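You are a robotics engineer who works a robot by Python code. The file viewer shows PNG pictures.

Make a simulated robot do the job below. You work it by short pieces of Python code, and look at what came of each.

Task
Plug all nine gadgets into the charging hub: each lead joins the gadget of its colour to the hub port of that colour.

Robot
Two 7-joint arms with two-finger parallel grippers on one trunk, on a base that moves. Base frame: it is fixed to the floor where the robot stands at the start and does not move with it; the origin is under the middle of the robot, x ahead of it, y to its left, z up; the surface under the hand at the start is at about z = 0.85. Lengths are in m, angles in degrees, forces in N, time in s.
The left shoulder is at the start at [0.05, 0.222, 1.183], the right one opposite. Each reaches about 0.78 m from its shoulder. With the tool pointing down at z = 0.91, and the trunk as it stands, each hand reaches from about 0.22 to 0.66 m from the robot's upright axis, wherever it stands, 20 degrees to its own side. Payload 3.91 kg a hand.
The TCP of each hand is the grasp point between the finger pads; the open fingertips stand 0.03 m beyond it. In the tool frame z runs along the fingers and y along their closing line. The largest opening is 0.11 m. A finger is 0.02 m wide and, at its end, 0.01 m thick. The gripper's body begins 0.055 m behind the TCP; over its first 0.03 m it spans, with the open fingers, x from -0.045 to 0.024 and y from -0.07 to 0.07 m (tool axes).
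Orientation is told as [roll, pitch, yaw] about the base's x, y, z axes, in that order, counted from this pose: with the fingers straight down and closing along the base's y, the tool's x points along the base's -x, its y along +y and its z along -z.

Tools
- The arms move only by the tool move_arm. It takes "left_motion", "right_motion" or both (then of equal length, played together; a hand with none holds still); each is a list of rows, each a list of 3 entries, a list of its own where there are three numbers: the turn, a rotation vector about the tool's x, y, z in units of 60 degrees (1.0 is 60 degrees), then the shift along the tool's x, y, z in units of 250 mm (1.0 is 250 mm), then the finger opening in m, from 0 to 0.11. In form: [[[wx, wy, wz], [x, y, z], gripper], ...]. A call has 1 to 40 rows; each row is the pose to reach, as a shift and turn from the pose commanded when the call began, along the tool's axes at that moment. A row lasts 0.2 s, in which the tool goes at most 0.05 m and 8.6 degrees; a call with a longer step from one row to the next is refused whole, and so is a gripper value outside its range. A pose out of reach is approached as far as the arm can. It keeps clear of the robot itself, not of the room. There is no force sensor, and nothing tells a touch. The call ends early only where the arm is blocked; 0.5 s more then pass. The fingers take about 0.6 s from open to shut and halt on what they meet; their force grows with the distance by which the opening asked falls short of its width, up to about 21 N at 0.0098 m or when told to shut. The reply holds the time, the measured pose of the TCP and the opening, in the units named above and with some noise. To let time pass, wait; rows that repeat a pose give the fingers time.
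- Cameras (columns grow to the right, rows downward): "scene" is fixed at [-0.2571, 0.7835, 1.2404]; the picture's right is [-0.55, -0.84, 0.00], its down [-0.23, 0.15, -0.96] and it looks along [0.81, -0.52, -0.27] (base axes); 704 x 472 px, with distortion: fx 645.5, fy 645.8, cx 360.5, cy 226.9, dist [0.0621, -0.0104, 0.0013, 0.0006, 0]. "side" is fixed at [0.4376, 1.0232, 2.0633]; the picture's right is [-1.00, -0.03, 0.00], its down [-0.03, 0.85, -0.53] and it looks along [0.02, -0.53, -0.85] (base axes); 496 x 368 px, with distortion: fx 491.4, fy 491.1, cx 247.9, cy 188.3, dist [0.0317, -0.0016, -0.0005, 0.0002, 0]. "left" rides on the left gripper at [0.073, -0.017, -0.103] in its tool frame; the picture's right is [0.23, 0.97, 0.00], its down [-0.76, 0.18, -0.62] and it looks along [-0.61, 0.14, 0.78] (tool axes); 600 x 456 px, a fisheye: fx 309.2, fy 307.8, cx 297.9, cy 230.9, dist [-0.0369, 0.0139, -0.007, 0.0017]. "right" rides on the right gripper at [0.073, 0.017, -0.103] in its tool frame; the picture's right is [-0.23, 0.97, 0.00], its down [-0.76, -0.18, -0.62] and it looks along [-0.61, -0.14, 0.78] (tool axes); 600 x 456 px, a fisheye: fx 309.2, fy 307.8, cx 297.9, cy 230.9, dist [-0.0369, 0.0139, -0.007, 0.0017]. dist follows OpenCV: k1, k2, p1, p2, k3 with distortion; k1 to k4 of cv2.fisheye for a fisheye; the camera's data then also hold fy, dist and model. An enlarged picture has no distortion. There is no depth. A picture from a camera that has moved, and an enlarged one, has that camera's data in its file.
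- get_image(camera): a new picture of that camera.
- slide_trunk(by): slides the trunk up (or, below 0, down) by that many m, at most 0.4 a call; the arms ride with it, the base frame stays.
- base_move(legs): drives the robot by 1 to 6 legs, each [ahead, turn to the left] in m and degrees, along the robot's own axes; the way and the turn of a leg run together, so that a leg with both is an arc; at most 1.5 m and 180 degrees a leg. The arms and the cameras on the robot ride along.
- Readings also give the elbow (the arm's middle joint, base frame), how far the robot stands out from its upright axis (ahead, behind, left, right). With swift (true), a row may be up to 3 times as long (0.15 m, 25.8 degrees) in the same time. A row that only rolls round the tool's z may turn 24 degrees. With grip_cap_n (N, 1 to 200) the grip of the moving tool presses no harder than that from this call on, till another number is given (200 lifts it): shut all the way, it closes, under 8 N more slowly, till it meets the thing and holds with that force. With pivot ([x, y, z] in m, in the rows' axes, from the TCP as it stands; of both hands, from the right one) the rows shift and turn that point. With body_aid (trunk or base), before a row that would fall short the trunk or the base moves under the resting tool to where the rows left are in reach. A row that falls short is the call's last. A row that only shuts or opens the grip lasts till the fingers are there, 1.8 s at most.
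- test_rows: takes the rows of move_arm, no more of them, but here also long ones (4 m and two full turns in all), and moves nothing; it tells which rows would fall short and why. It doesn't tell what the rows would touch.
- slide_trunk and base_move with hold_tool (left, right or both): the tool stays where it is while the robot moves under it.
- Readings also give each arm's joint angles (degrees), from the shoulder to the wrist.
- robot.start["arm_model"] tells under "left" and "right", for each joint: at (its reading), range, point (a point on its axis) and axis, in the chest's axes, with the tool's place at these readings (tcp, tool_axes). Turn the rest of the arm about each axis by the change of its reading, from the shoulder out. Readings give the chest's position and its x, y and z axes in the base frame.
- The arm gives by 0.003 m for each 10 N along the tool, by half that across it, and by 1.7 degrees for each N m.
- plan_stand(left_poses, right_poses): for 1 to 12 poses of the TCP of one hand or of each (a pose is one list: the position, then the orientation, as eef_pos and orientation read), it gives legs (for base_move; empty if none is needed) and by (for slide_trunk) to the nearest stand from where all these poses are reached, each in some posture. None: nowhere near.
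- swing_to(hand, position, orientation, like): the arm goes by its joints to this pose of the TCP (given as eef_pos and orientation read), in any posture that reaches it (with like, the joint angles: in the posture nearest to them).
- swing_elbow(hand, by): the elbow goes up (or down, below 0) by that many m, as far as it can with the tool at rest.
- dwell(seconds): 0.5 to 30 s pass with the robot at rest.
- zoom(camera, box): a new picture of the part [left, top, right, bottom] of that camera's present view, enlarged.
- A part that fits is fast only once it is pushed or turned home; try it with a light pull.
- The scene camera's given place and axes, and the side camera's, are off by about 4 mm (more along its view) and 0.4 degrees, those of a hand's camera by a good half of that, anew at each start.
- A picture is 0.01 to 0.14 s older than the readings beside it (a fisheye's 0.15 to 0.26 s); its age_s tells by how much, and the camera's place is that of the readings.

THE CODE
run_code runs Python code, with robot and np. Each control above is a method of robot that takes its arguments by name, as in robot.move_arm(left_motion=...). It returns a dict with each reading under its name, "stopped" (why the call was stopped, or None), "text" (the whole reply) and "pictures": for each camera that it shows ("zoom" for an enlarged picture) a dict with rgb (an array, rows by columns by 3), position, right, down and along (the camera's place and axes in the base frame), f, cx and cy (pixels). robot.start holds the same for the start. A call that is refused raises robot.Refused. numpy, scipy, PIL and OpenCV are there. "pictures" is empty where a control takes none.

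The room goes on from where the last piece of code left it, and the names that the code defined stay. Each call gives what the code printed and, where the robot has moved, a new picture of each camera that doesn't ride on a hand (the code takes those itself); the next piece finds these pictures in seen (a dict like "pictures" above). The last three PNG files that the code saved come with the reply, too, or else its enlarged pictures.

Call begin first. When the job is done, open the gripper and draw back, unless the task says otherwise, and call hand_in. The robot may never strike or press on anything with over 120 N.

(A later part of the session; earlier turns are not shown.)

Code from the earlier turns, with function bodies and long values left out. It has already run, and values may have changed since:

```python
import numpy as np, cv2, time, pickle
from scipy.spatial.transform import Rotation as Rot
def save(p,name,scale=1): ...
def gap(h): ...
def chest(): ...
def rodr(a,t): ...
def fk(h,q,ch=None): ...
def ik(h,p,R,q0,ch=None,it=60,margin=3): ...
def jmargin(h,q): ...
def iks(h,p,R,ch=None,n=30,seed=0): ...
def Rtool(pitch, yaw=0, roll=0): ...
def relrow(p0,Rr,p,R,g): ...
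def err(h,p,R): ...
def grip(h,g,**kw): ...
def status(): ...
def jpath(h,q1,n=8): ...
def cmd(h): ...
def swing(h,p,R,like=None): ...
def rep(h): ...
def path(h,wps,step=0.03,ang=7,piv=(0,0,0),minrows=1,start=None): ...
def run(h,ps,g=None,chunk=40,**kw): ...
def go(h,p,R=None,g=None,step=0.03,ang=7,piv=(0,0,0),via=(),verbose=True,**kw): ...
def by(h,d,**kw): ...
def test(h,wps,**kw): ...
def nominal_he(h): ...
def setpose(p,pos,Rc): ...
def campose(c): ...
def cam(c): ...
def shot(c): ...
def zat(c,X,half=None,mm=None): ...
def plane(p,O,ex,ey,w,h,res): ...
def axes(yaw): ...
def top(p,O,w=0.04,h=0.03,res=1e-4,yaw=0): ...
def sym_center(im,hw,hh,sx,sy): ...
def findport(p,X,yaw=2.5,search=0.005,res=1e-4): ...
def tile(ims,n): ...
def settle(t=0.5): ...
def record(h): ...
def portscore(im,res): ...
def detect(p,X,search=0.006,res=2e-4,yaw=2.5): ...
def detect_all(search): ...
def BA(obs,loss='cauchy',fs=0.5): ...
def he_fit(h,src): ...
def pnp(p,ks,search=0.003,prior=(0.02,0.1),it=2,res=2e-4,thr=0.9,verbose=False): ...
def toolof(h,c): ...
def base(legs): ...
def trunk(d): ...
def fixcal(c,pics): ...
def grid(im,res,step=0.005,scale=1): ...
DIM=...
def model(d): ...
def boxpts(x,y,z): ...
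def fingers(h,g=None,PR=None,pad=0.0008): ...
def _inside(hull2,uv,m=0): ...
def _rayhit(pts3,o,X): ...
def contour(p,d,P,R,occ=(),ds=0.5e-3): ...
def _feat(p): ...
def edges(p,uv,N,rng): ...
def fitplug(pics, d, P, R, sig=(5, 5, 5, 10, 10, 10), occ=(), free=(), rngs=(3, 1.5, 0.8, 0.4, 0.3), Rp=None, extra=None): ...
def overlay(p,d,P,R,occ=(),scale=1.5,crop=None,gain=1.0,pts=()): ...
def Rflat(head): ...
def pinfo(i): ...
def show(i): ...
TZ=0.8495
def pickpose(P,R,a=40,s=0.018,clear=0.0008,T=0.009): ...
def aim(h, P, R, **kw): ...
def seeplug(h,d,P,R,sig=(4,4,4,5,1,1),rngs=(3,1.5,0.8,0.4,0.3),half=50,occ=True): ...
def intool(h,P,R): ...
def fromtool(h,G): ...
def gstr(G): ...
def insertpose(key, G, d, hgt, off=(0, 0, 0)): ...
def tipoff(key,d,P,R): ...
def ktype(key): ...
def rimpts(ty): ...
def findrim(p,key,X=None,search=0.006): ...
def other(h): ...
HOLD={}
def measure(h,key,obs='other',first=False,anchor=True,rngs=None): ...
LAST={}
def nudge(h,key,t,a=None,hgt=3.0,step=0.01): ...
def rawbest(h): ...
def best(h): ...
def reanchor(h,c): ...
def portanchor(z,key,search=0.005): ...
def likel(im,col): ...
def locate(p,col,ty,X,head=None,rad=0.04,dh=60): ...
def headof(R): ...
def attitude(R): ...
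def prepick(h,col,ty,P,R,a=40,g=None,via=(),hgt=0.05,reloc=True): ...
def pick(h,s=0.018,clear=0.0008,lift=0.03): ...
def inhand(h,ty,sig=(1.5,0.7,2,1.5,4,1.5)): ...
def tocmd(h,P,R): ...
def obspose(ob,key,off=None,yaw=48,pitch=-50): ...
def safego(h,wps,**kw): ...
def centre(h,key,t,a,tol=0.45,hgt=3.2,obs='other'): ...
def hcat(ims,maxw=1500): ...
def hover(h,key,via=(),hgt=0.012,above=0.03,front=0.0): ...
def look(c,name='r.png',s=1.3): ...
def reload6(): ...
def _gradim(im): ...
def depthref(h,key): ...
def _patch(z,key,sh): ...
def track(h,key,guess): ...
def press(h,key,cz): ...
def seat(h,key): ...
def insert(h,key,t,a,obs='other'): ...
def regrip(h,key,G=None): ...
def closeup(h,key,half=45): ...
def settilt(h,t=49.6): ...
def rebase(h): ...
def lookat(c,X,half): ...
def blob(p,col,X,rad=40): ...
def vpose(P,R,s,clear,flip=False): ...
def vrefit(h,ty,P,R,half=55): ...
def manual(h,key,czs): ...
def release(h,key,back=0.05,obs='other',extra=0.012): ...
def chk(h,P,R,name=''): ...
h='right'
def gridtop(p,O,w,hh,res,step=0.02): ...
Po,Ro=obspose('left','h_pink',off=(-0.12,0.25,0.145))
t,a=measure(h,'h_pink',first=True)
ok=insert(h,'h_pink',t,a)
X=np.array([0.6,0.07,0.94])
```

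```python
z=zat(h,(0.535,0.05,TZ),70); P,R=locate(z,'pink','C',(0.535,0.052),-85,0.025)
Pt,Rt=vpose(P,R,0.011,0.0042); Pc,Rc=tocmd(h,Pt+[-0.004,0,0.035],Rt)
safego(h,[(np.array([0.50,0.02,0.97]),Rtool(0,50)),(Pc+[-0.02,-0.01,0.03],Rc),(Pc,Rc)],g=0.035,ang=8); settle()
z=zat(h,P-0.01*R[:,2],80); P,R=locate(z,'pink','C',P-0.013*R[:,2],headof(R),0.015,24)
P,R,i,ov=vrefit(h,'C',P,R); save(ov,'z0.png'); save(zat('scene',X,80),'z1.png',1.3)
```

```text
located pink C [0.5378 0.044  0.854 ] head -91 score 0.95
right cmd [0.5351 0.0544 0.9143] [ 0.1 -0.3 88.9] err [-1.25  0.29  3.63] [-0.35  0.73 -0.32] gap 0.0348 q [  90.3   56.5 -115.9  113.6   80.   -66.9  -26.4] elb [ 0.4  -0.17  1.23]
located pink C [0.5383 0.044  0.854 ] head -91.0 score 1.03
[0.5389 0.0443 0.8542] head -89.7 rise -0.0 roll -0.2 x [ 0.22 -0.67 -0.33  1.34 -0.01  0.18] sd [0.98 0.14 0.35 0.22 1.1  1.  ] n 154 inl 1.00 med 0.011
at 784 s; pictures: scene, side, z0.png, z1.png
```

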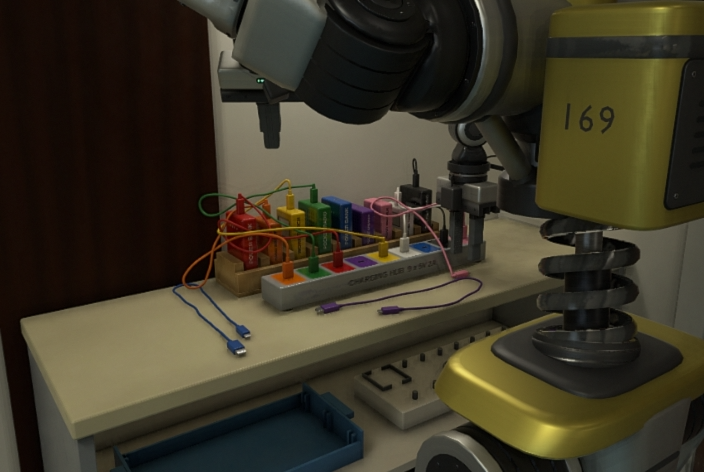

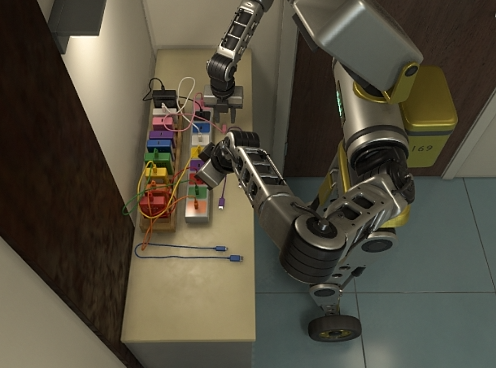

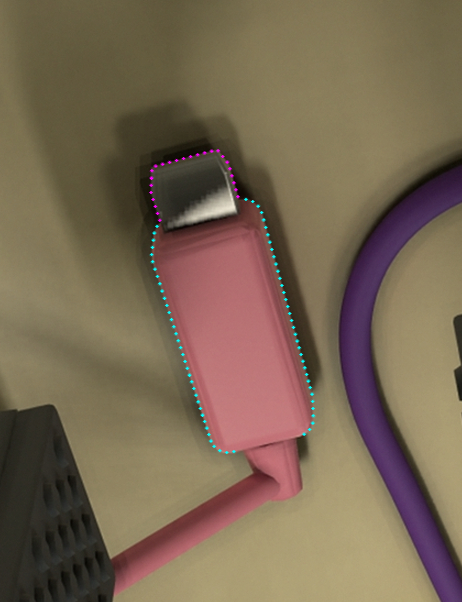

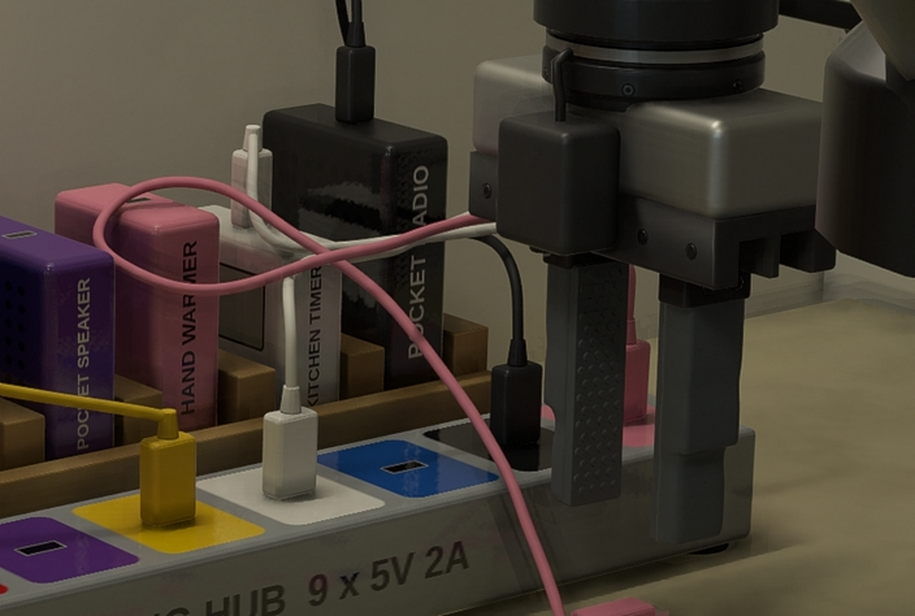

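```python
def leanpose(P,R,s,clear,lean):
    Pt,Rt=vpose(P,R,s,clear); tip=Pt-[0,0,0.03]; Rt=Rot.from_euler('y',-lean,degrees=True).as_matrix()@Rt
    return tip-0.03*Rt[:,2],Rt
P[2]=0.853
Pt,Rt=leanpose(P,R,0.010,0.005,5); aim(h,Pt+[0,0,0.008],Rt,g=0.019,step=0.012); settle()
P,R,i,ov=vrefit(h,'C',P,R); save(ov,'z0.png')
Pt,Rt=leanpose(P,R,0.010,0.005,5); aim(h,Pt,Rt,step=0.004); print(grip(h,0.0)); GV=intool(h,P,R); print(gstr(GV))
by(h,(-0.004,-0.004,0.025),step=0.008); settle()
save(shot('right')['rgb'][::-1,::-1],'r.png',1.5); save(zat('scene',(0.56,0.05,0.91),80),'z1.png',1.3)
```

```text
right cmd [0.5376 0.0541 0.8869] [-5.1 -0.1 90.5] err [-0.79  0.34  5.35] [-0.27  0.81 -0.4 ] gap 0.0188 q [  86.6   56.4 -117.5  114.4   70.   -62.   -22.7] elb [ 0.4  -0.17  1.21]
[0.5395 0.0441 0.8544] head -89.5 rise -0.1 roll -0.3 x [ 1.38 -0.59  0.23  0.12 -0.07  0.15] sd [0.9  0.19 0.38 0.28 0.99 1.15] n 127 inl 1.00 med 0.007
right cmd [0.5377 0.0535 0.8793] [-5.2 -0.1 90.5] err [-1.21  1.36  4.66] [-0.16  0.87 -0.27] gap 0.0188 q [  85.6   55.9 -117.6  113.5   69.4  -61.2  -22.6] elb [ 0.4  -0.17  1.21]
0.0114
in hand [10.35 -0.28 30.06] tilt 89.8 side -0.0 twist -4.5
right cmd [0.5337 0.0495 0.9043] [-5.2 -0.1 90.5] err [0.49 1.06 2.96] [-0.26  0.77 -0.27] gap 0.0114 q [  90.    58.1 -118.2  116.7   72.   -63.4  -23.4] elb [ 0.39 -0.18  1.22]
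at 789 s; pictures: scene, side, z0.png, r.png, z1.png
```

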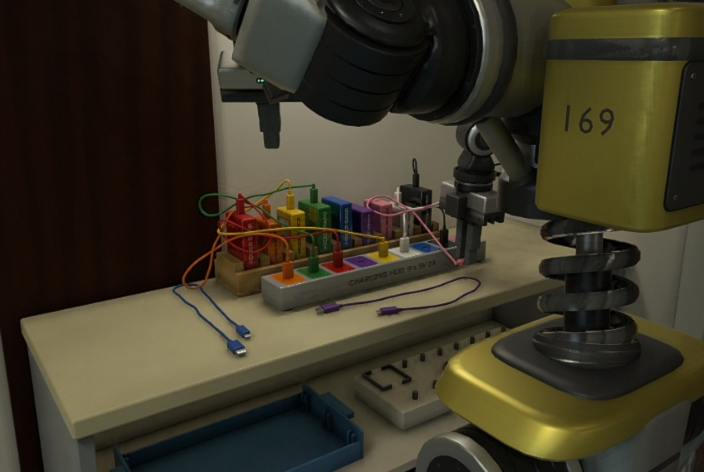

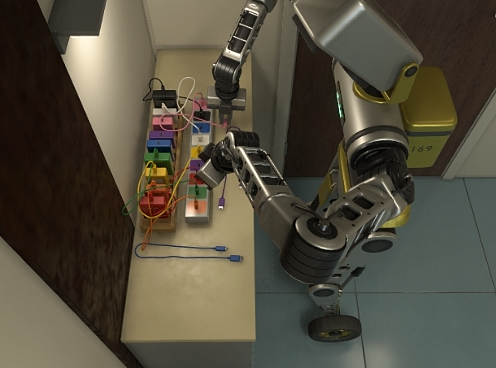

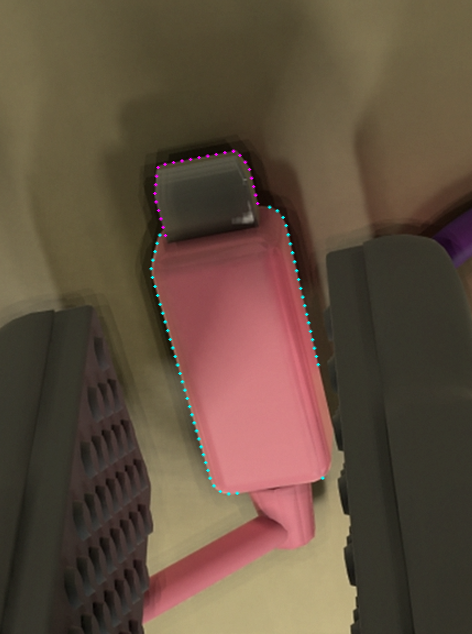

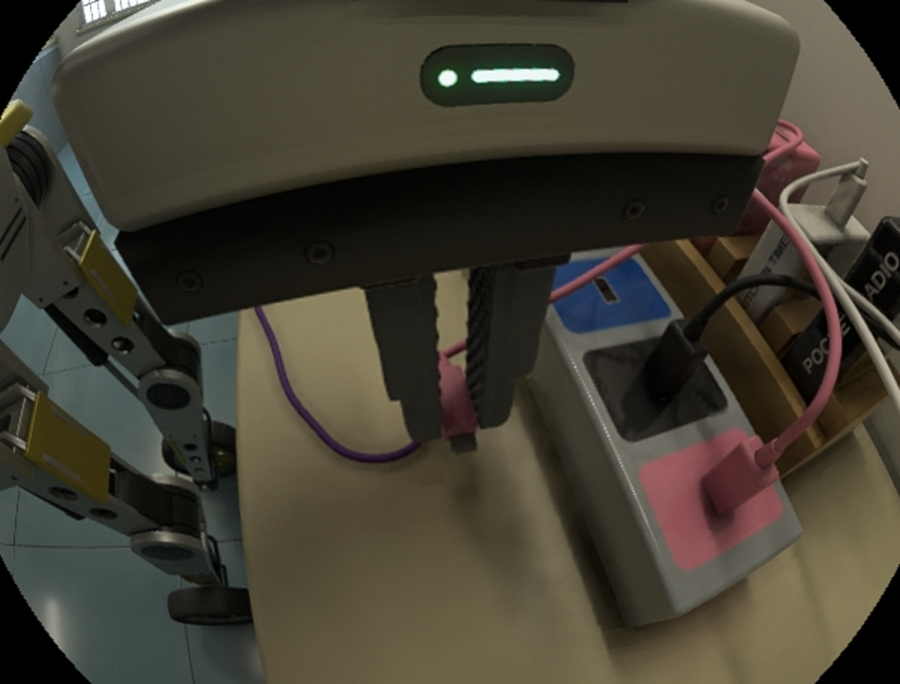

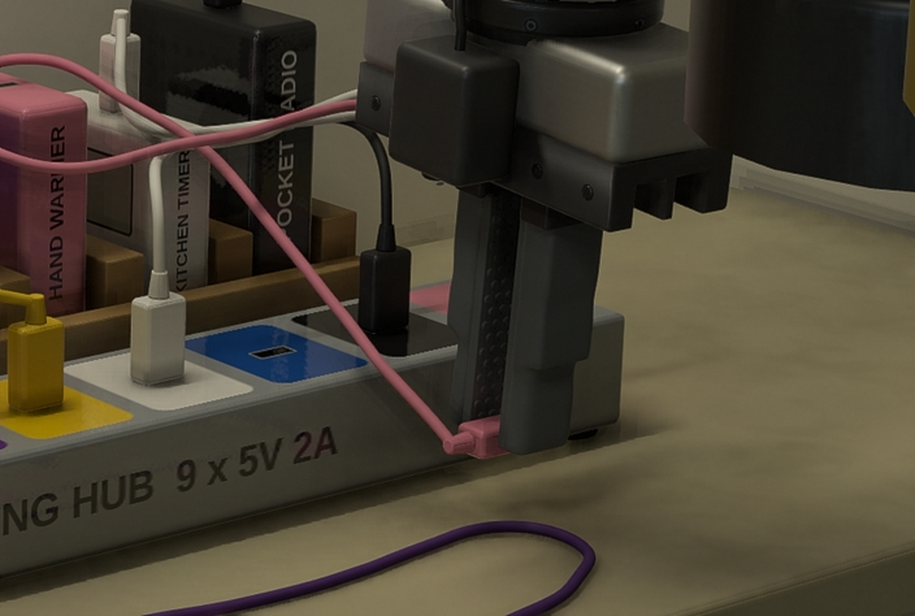

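```python
safego(h,[(np.array([0.51,0.06,1.0]),Rtool(0,85)),(np.array([0.53,0.05,1.12]),Rtool(0,65)),(np.array([0.57,0.0,1.21]),Rtool(0,40))],step=0.02,ang=6); settle()
X=np.array([0.60,0.03,1.02]); save(hcat([zat('scene',X,100)['rgb'],zat('left',X,110)['rgb'][::-1,::-1]]),'z0.png')
```

```text
right cmd [ 0.57 -0.    1.21] [ 0.  0. 40.] err [ 4.1 -0.5  5.7] [-0.07  0.86 -0.  ] gap 0.0114 q [ 123.7   59.2 -101.    99.   110.5 -105.6    4.3] elb [ 0.36 -0.18  1.33]
at 793 s; pictures: scene, side, z0.png
```

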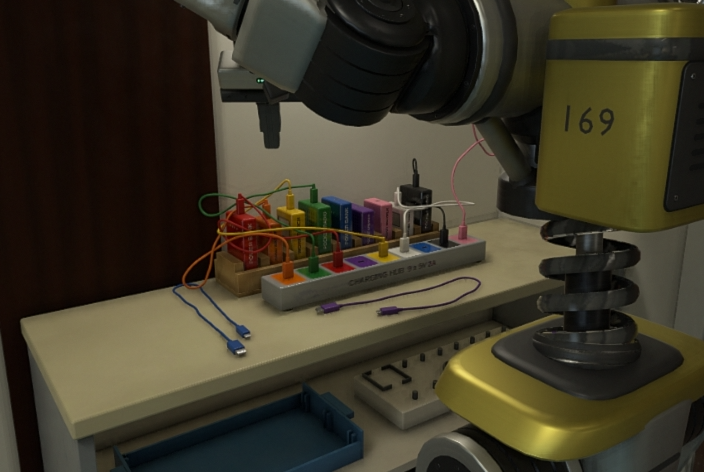

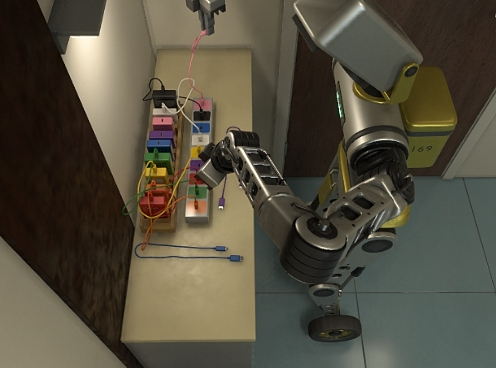

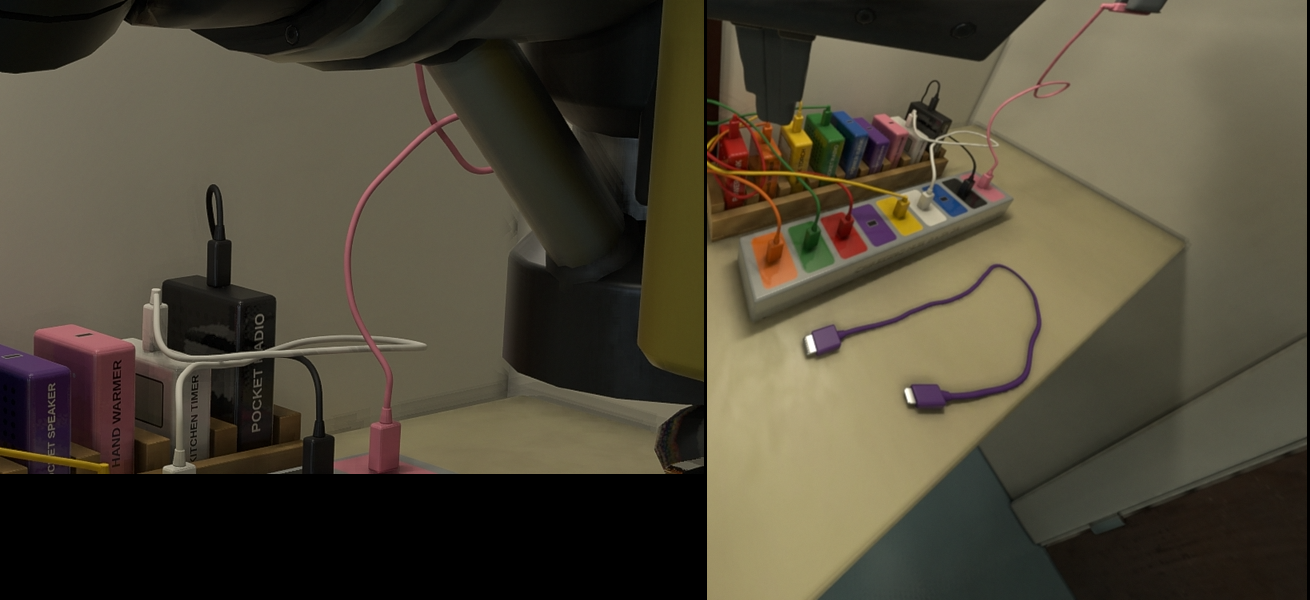

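```python
safego(h,[(np.array([0.63,-0.12,1.14]),Rtool(0,15)),(np.array([0.65,-0.18,1.0]),Rtool(0,0)),(np.array([0.62,-0.18,0.92]),Rtool(0,0)),(np.array([0.55,-0.165,0.90]),Rtool(0,0))],step=0.02,ang=6); settle()
X=np.array([0.62,-0.08,0.95]); save(hcat([zat('side',X,80)['rgb'],zat('left',X,70)['rgb'][::-1,::-1]]),'z0.png'); save(shot('right')['rgb'][::-1,::-1],'r.png',1.5)
```

```text
right cmd [ 0.55  -0.165  0.9  ] [0. 0. 0.] err [-3.4 -0.3  5.3] [-0.1  0.5 -0.3] gap 0.0113 q [  88.9   78.9 -115.4   93.1   88.3  -64.1   18.1] elb [ 0.3  -0.23  1.23]
at 800 s; pictures: scene, side, z0.png, r.png
```

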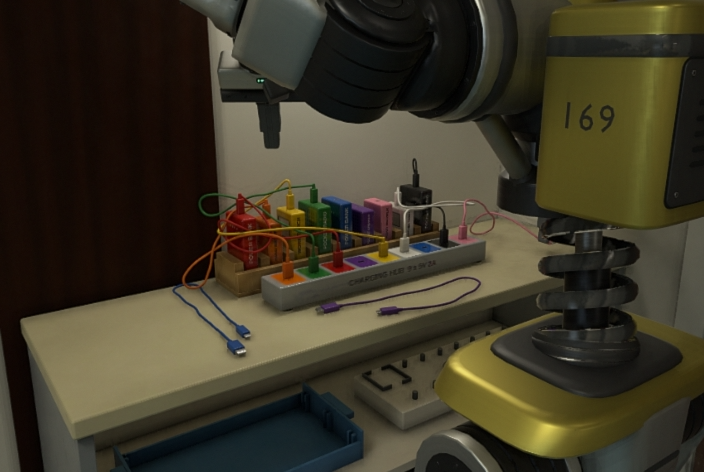

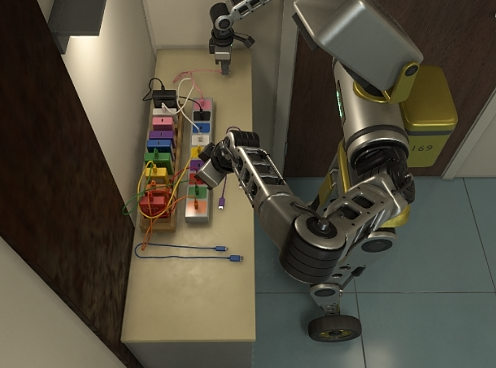

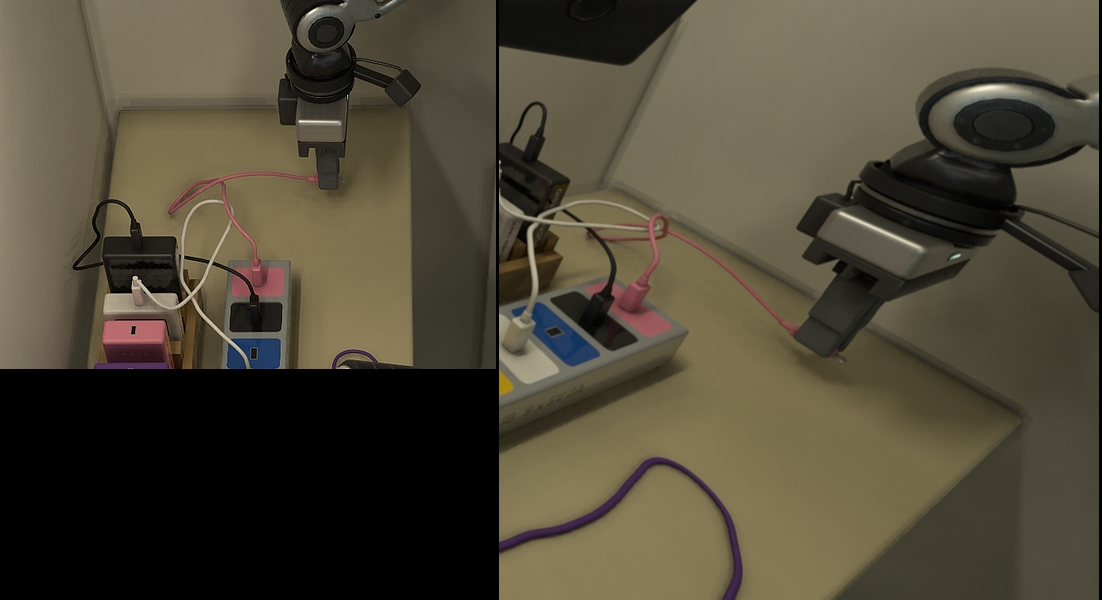

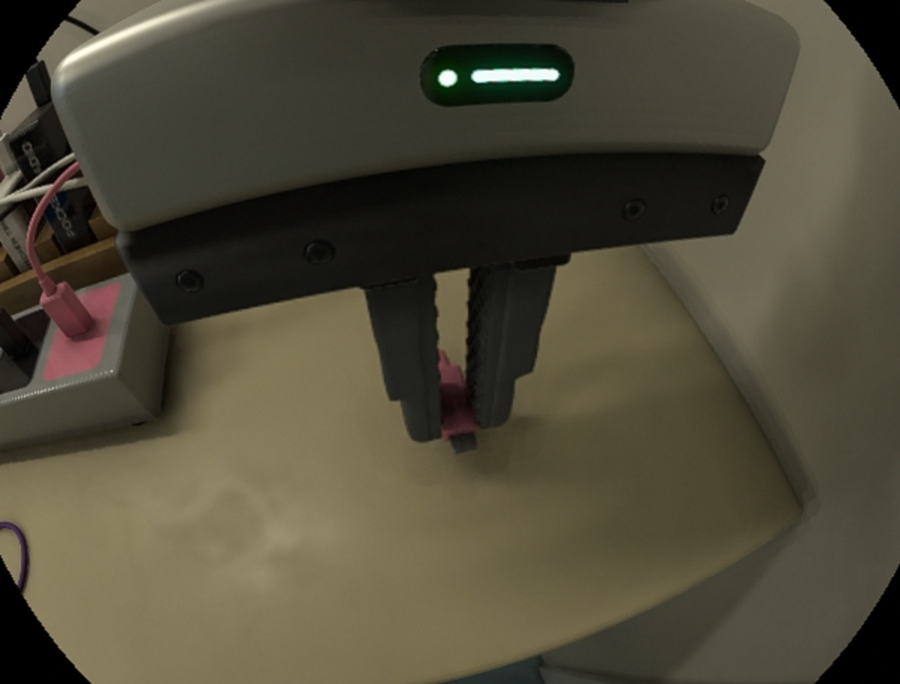

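```python
aim(h,np.array([0.535,-0.165,0.8838]),Rtool(0,0),step=0.005); settle(); grip(h,0.024); by(h,(0,0,0.04),step=0.015); settle()
z=zat(h,cmd(h)[0]*[1,1,0]+[0.005,0,TZ],80)
P,R=locate(z,'pink','C',cmd(h)[0][:2]+[0.003,0],180,0.025)
ov=prepick(h,'pink','C',P,R,a=40,g=0.022,via=[(np.array([0.54,-0.165,0.94]),Rtool(15,0))]); save(ov,'z0.png'); save(zat('left',X,70)['rgb'][::-1,::-1],'l.png')
```

```text
right cmd [ 0.5381 -0.1648  0.8765] [-0.  -0.1 -0. ] err [-0.93  0.31  7.79] [-0.4   0.2  -0.25] gap 0.0114 q [  85.8   79.  -116.3   93.6   86.8  -59.9   19.1] elb [ 0.3  -0.22  1.22]
right cmd [ 0.5381 -0.1648  0.9165] [-0.  -0.1 -0. ] err [-2.23  0.41  3.59] [ 0.    0.7  -0.15] gap 0.0241 q [  89.3   82.1 -113.    96.8   87.2  -67.1   18.6] elb [ 0.28 -0.23  1.23]
located pink C [ 0.5266 -0.1638  0.854 ] head 180 score 1.11
right cmd [ 0.5577 -0.1641  0.9258] [-0.3 39.8 -0.2] err [-1.09  0.47  3.51] [-0.02  0.92 -0.38] gap 0.04 q [  83.5   49.5 -118.3   49.9  109.5 -102.9    0.3] elb [ 0.42 -0.14  1.2 ]
located pink C [ 0.5261 -0.1638  0.854 ] head 180.0 score 1.11
[ 0.5259 -0.1642  0.8542] head -179.9 rise 1.0 roll 0.7 x [ 0.22 -0.34  0.19  0.09  1.02 -0.71] sd [0.68 0.07 0.14 0.2  1.04 0.86] n 172 inl 0.97 med 0.016
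at 807 s; pictures: scene, side, z0.png, l.png
```

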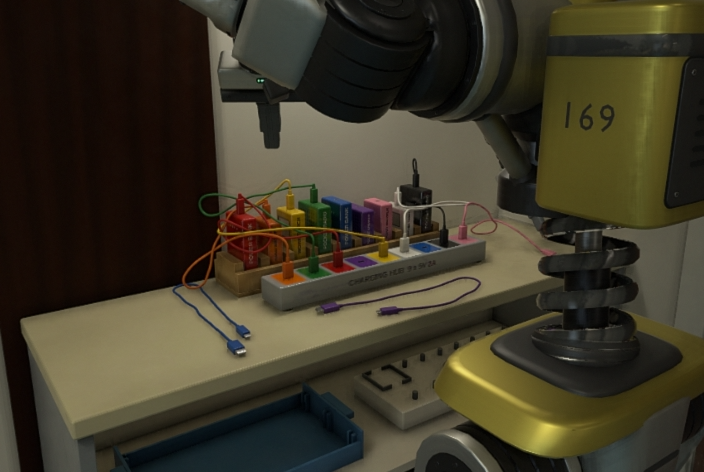

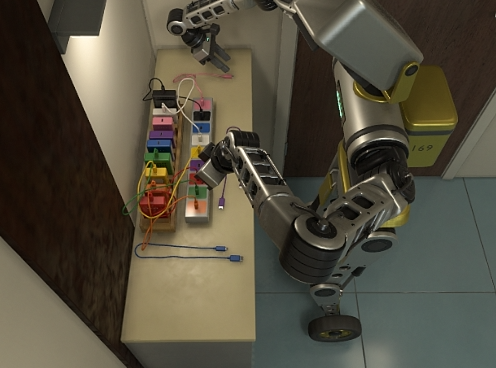

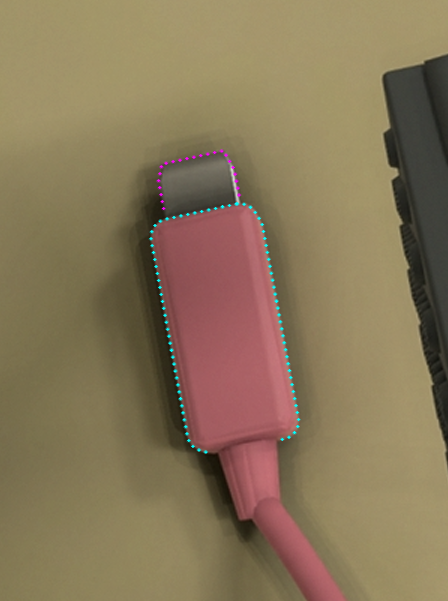

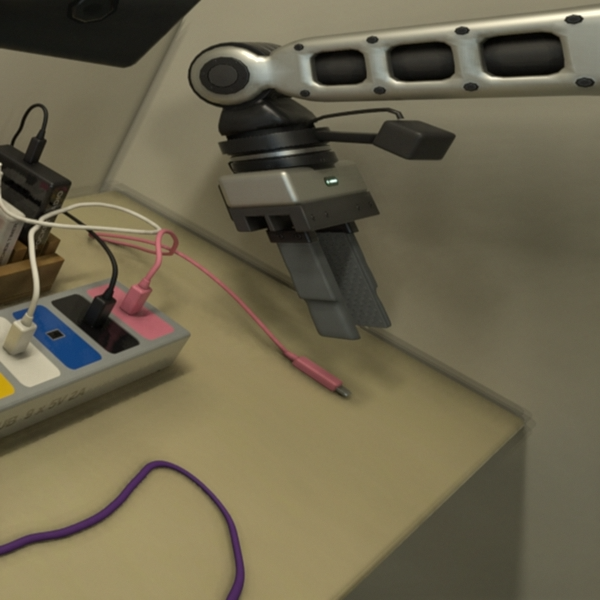

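```python
ov=pick(h); save(ov,'z1.png'); print(gstr(HOLD[h])); settilt(h,50.6)
R5=Rtool(-50,2.5)
safego(h,[(np.array([0.56,-0.17,0.95]),Rtool(15,0)),(np.array([0.60,-0.18,0.96]),Rtool(-25,0)),(np.array([0.66,-0.17,0.99]),Rtool(-48,2.5))],step=0.02,ang=6); settle()
X=np.array([0.66,-0.08,0.95]); save(hcat([zat('side',X,70)['rgb'],zat('left',X,60)['rgb'][::-1,::-1]]),'z0.png'); save(shot('right')['rgb'][::-1,::-1],'r.png',1.5)
```

```text
[ 0.5268 -0.1648  0.854 ] head -179.8 rise 0.7 roll 0.8 x [-0.21 -0.6  -0.88  0.09 -0.29 -0.07] sd [0.5  0.08 0.11 0.19 0.72 0.86] n 175 inl 0.94 med 0.011
[ 0.5261 -0.1652  0.8536] head -179.8 rise 0.7 roll 0.8 x [-0.43 -0.49  0.75  0.06 -0.03 -0.  ] sd [0.47 0.07 0.12 0.19 0.71 0.83] n 175 inl 0.94 med 0.009
last step [-1.4 -0.2 -3.5]
gap 0.0109
in hand [ 6.42 -0.17 38.92] tilt 51.1 side -0.1 twist 0.3 gap 0.0109 x [ 0.09 -0.17 -0.26  0.11  0.43  0.29] sd [0.89 0.14 0.26 0.66 1.17 1.38] n 66 inl 0.98 med 0.007
in hand [ 6.42 -0.17 38.92] tilt 51.1 side 0.0 twist 0.0
ELBOW near wall [0.2553, -0.2371, 1.2247]
right cmd [ 0.66 -0.17  0.99] [  0.  -48.    2.5] err [-2.6 -0.5  2. ] [-0.29  0.59 -0.5 ] gap 0.0109 q [  89.7   87.2 -111.2  100.4   58.5  -25.    35.3] elb [ 0.26 -0.24  1.22]
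at 816 s; pictures: scene, side, z1.png, z0.png, r.png
```

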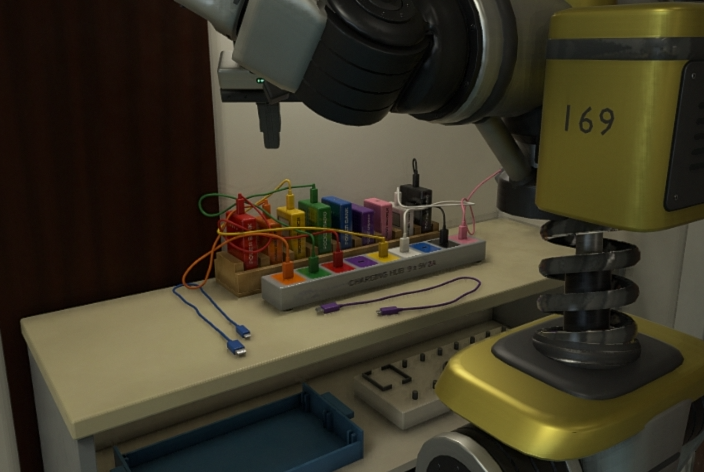

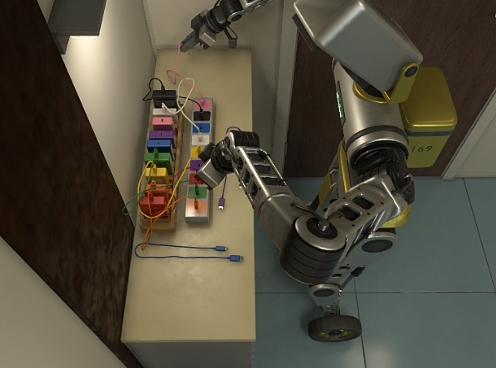

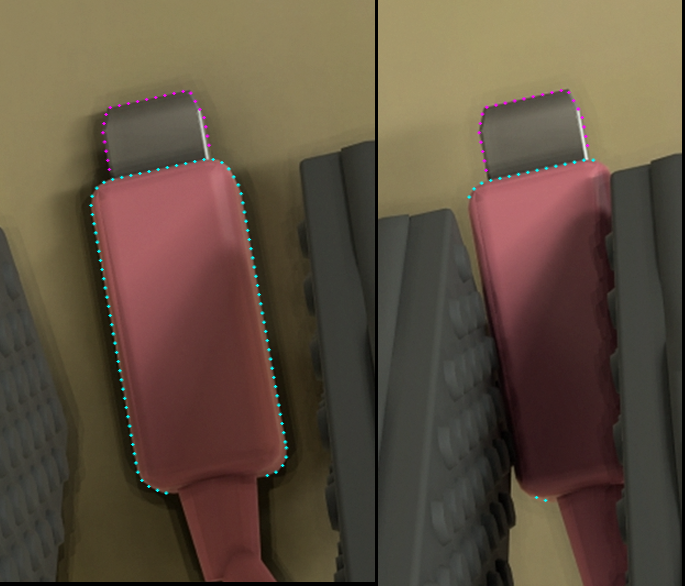

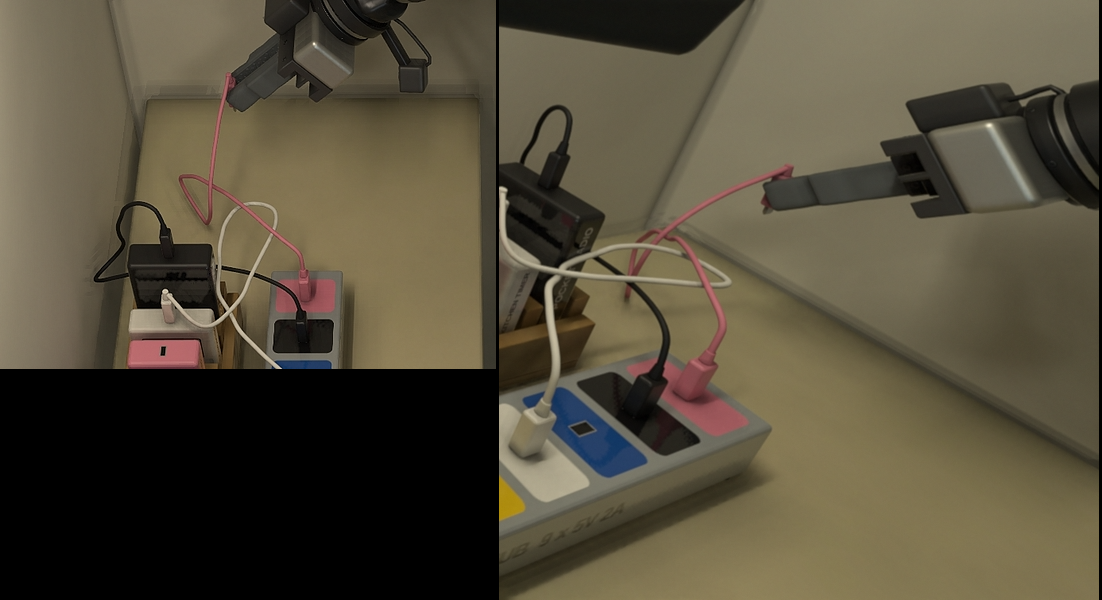

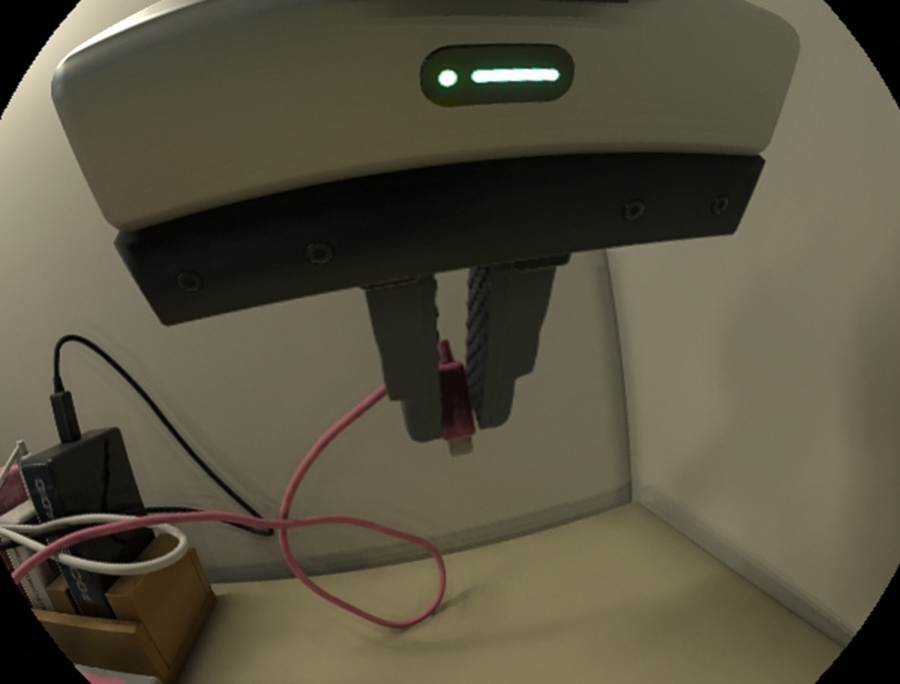

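```python
Po,Ro=obspose('left','g_pink',off=(-0.125,0.235,0.135)); print(Po); safego('left',[(Po+[-0.02,0.03,0.03],Ro),(Po,Ro)],g=0.0)
safego(h,[(np.array([0.70,-0.14,1.0]),R5),(np.array([0.68,-0.08,1.04]),R5),(np.array([0.662,0.0,1.05]),R5),(np.array([0.664,0.115,1.045]),R5)],step=0.018,ang=6); settle()
X=np.array([0.68,0.03,0.99]); save(hcat([zat('scene',X,75)['rgb'],zat('left',X,85)['rgb'][::-1,::-1]]),'z0.png'); save(shot('right')['rgb'][::-1,::-1],'r.png',1.5)
```

```text
[0.6801 0.269  1.0836]
left cmd [0.6801 0.269  1.0836] [  0. -50. -48.] err [-3.16  0.32  1.47] [-0.01 -0.44 -0.42] gap 0.0 q [ 108.    22.1 -118.    97.4   69.5  -22.5   43.9] elb [0.45 0.61 1.31]
right cmd [0.664 0.115 1.045] [ -0.  -50.    2.5] err [1.5 1.6 0.7] [-0.3   0.89 -0.5 ] gap 0.0109 q [  86.9   51.9 -101.2  120.1   31.3  -68.4   85.2] elb [ 0.42 -0.16  1.23]
at 823 s; pictures: scene, side, z0.png, r.png
```

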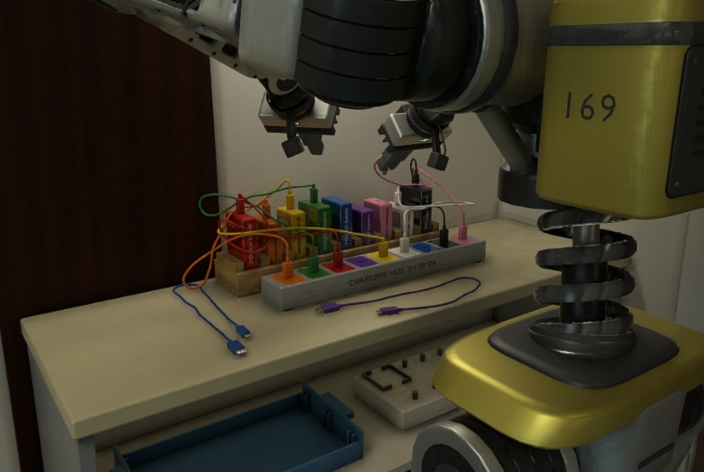

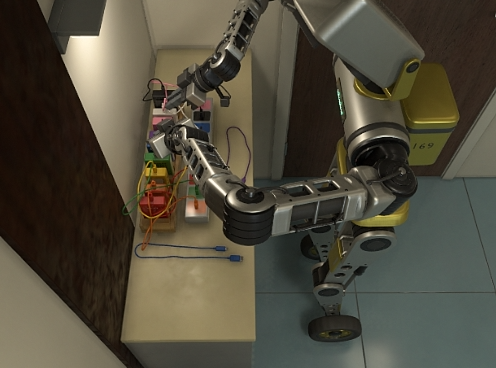

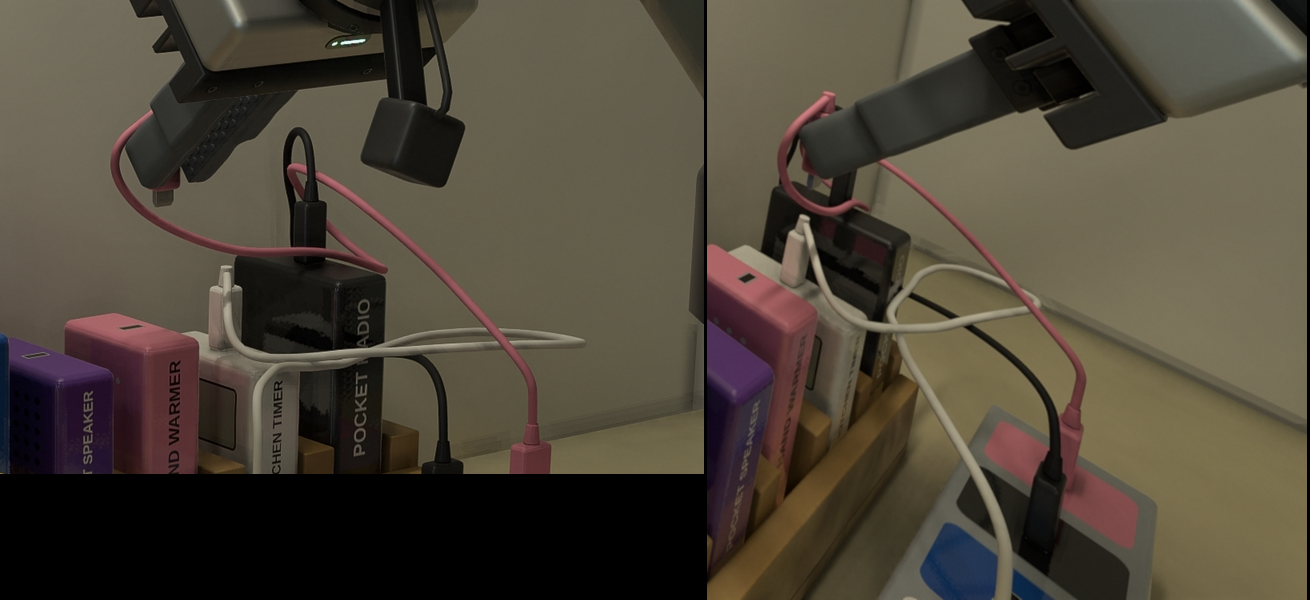

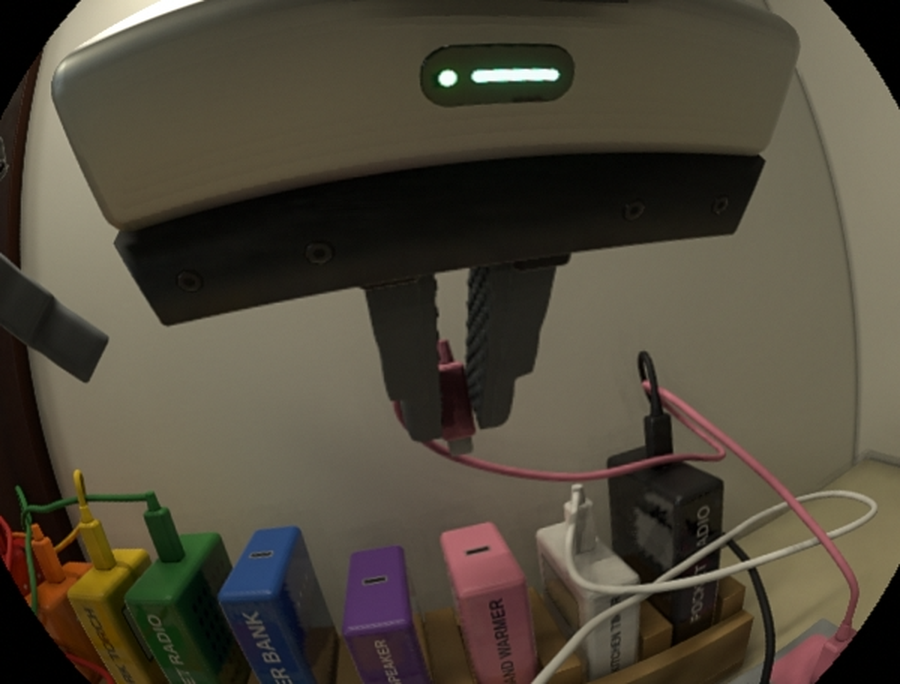

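```python
safego(h,[(np.array([0.72,0.11,1.045]),Rtool(-50,-8)),(np.array([0.72,0.10,1.012]),Rtool(-50,-8))],step=0.015,ang=6); settle()
X=np.array([0.70,0.08,0.99]); save(hcat([zat('scene',X,55)['rgb'],zat('left',X,55)['rgb'][::-1,::-1]]),'z0.png'); save(shot('right')['rgb'][::-1,::-1],'r.png',1.5)
```

```text
right cmd [0.72  0.1   1.012] [  0. -50.  -8.] err [1.9 0.3 1.1] [-0.12  0.52 -0.23] gap 0.0109 q [  82.6   44.  -100.8  103.7   29.1  -68.    89.8] elb [ 0.44 -0.12  1.21]
at 826 s; pictures: scene, side, z0.png, r.png
```

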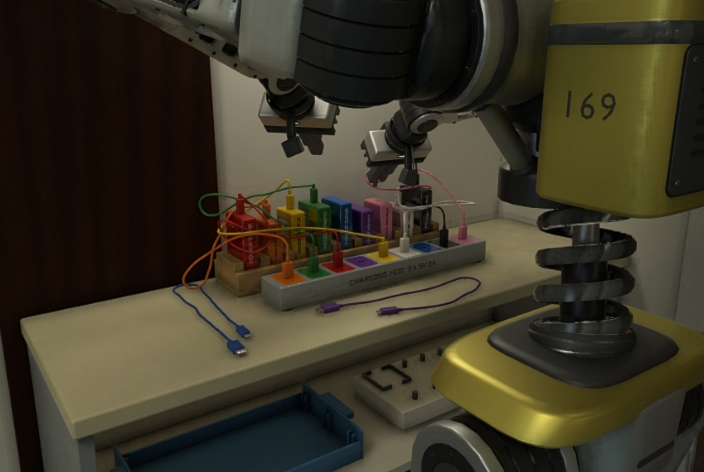

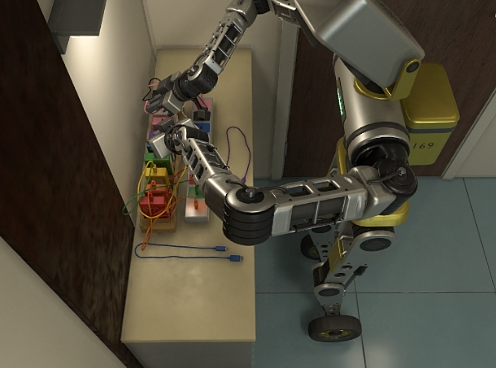

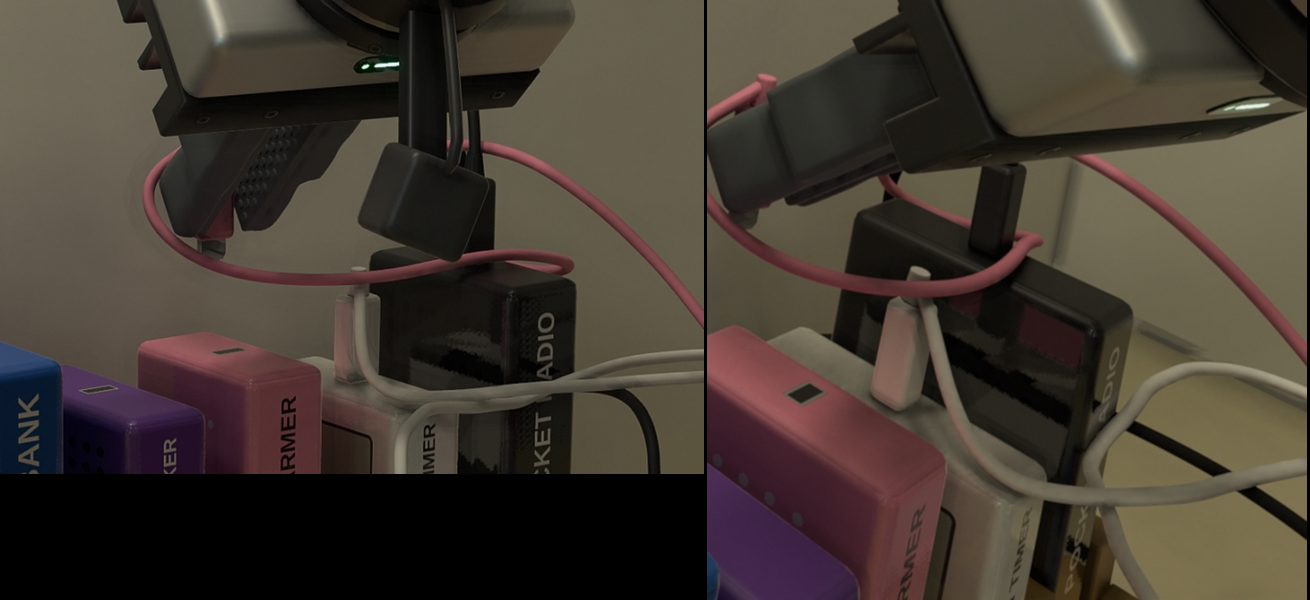

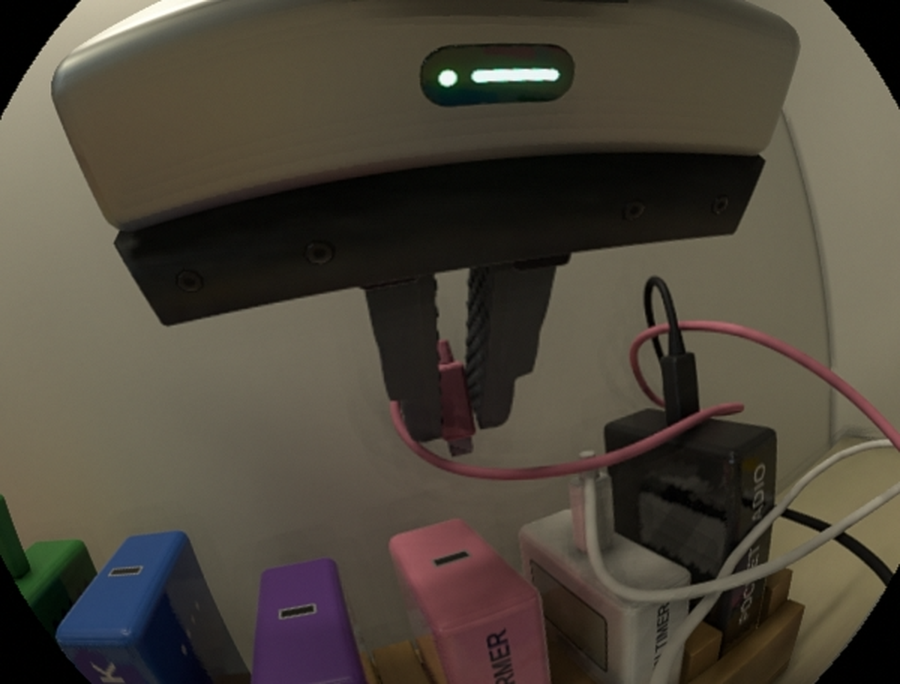

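```python
def ipose(h,key,hgt,off=(0,0,0)):
    return tocmd(h,*insertpose(key,HOLD[h],DIM[ktype(key)],hgt,off=off))
safego(h,[ipose(h,'g_pink',0.008,(0.032,-0.004,0)),ipose(h,'g_pink',0.007,(-0.010,0,0)),ipose(h,'g_pink',0.008)],step=0.008,ang=4); settle()
t,a=measure(h,'g_pink',first=True); save(hcat(LAST['ims']+LAST['vs']),'z0.png'); rep(h)
save(hcat([zat('scene',X,55)['rgb'],zat('left',X,55)['rgb'][::-1,::-1]]),'z1.png')
```

```text
right cmd [0.6856 0.1142 0.9978] [  0.  -50.5   2.5] err [0.62 0.5  1.58] [-0.06  0.92 -0.3 ] gap 0.0109 q [  80.8   49.2 -102.6  112.2   24.3  -62.2   87.2] elb [ 0.42 -0.14  1.2 ]
tip [ 0.23 -0.91  4.86] ang [-0.3  0.1 -0.1] rim 0.41 0.42 inl 0.73 n 108 in hand [ 6.47 -0.14 38.92] tilt 50.4 side -0.3 twist -0.1
right cmd [0.6856 0.1142 0.9978] [  0.  -50.5   2.5] err [0.42 0.2  1.48] [-0.06  0.92 -0.3 ] gap 0.0109 q [  80.8   49.3 -102.6  112.2   24.3  -62.2   87.2] elb [ 0.42 -0.14  1.2 ]
at 829 s; pictures: scene, side, z0.png, z1.png
```

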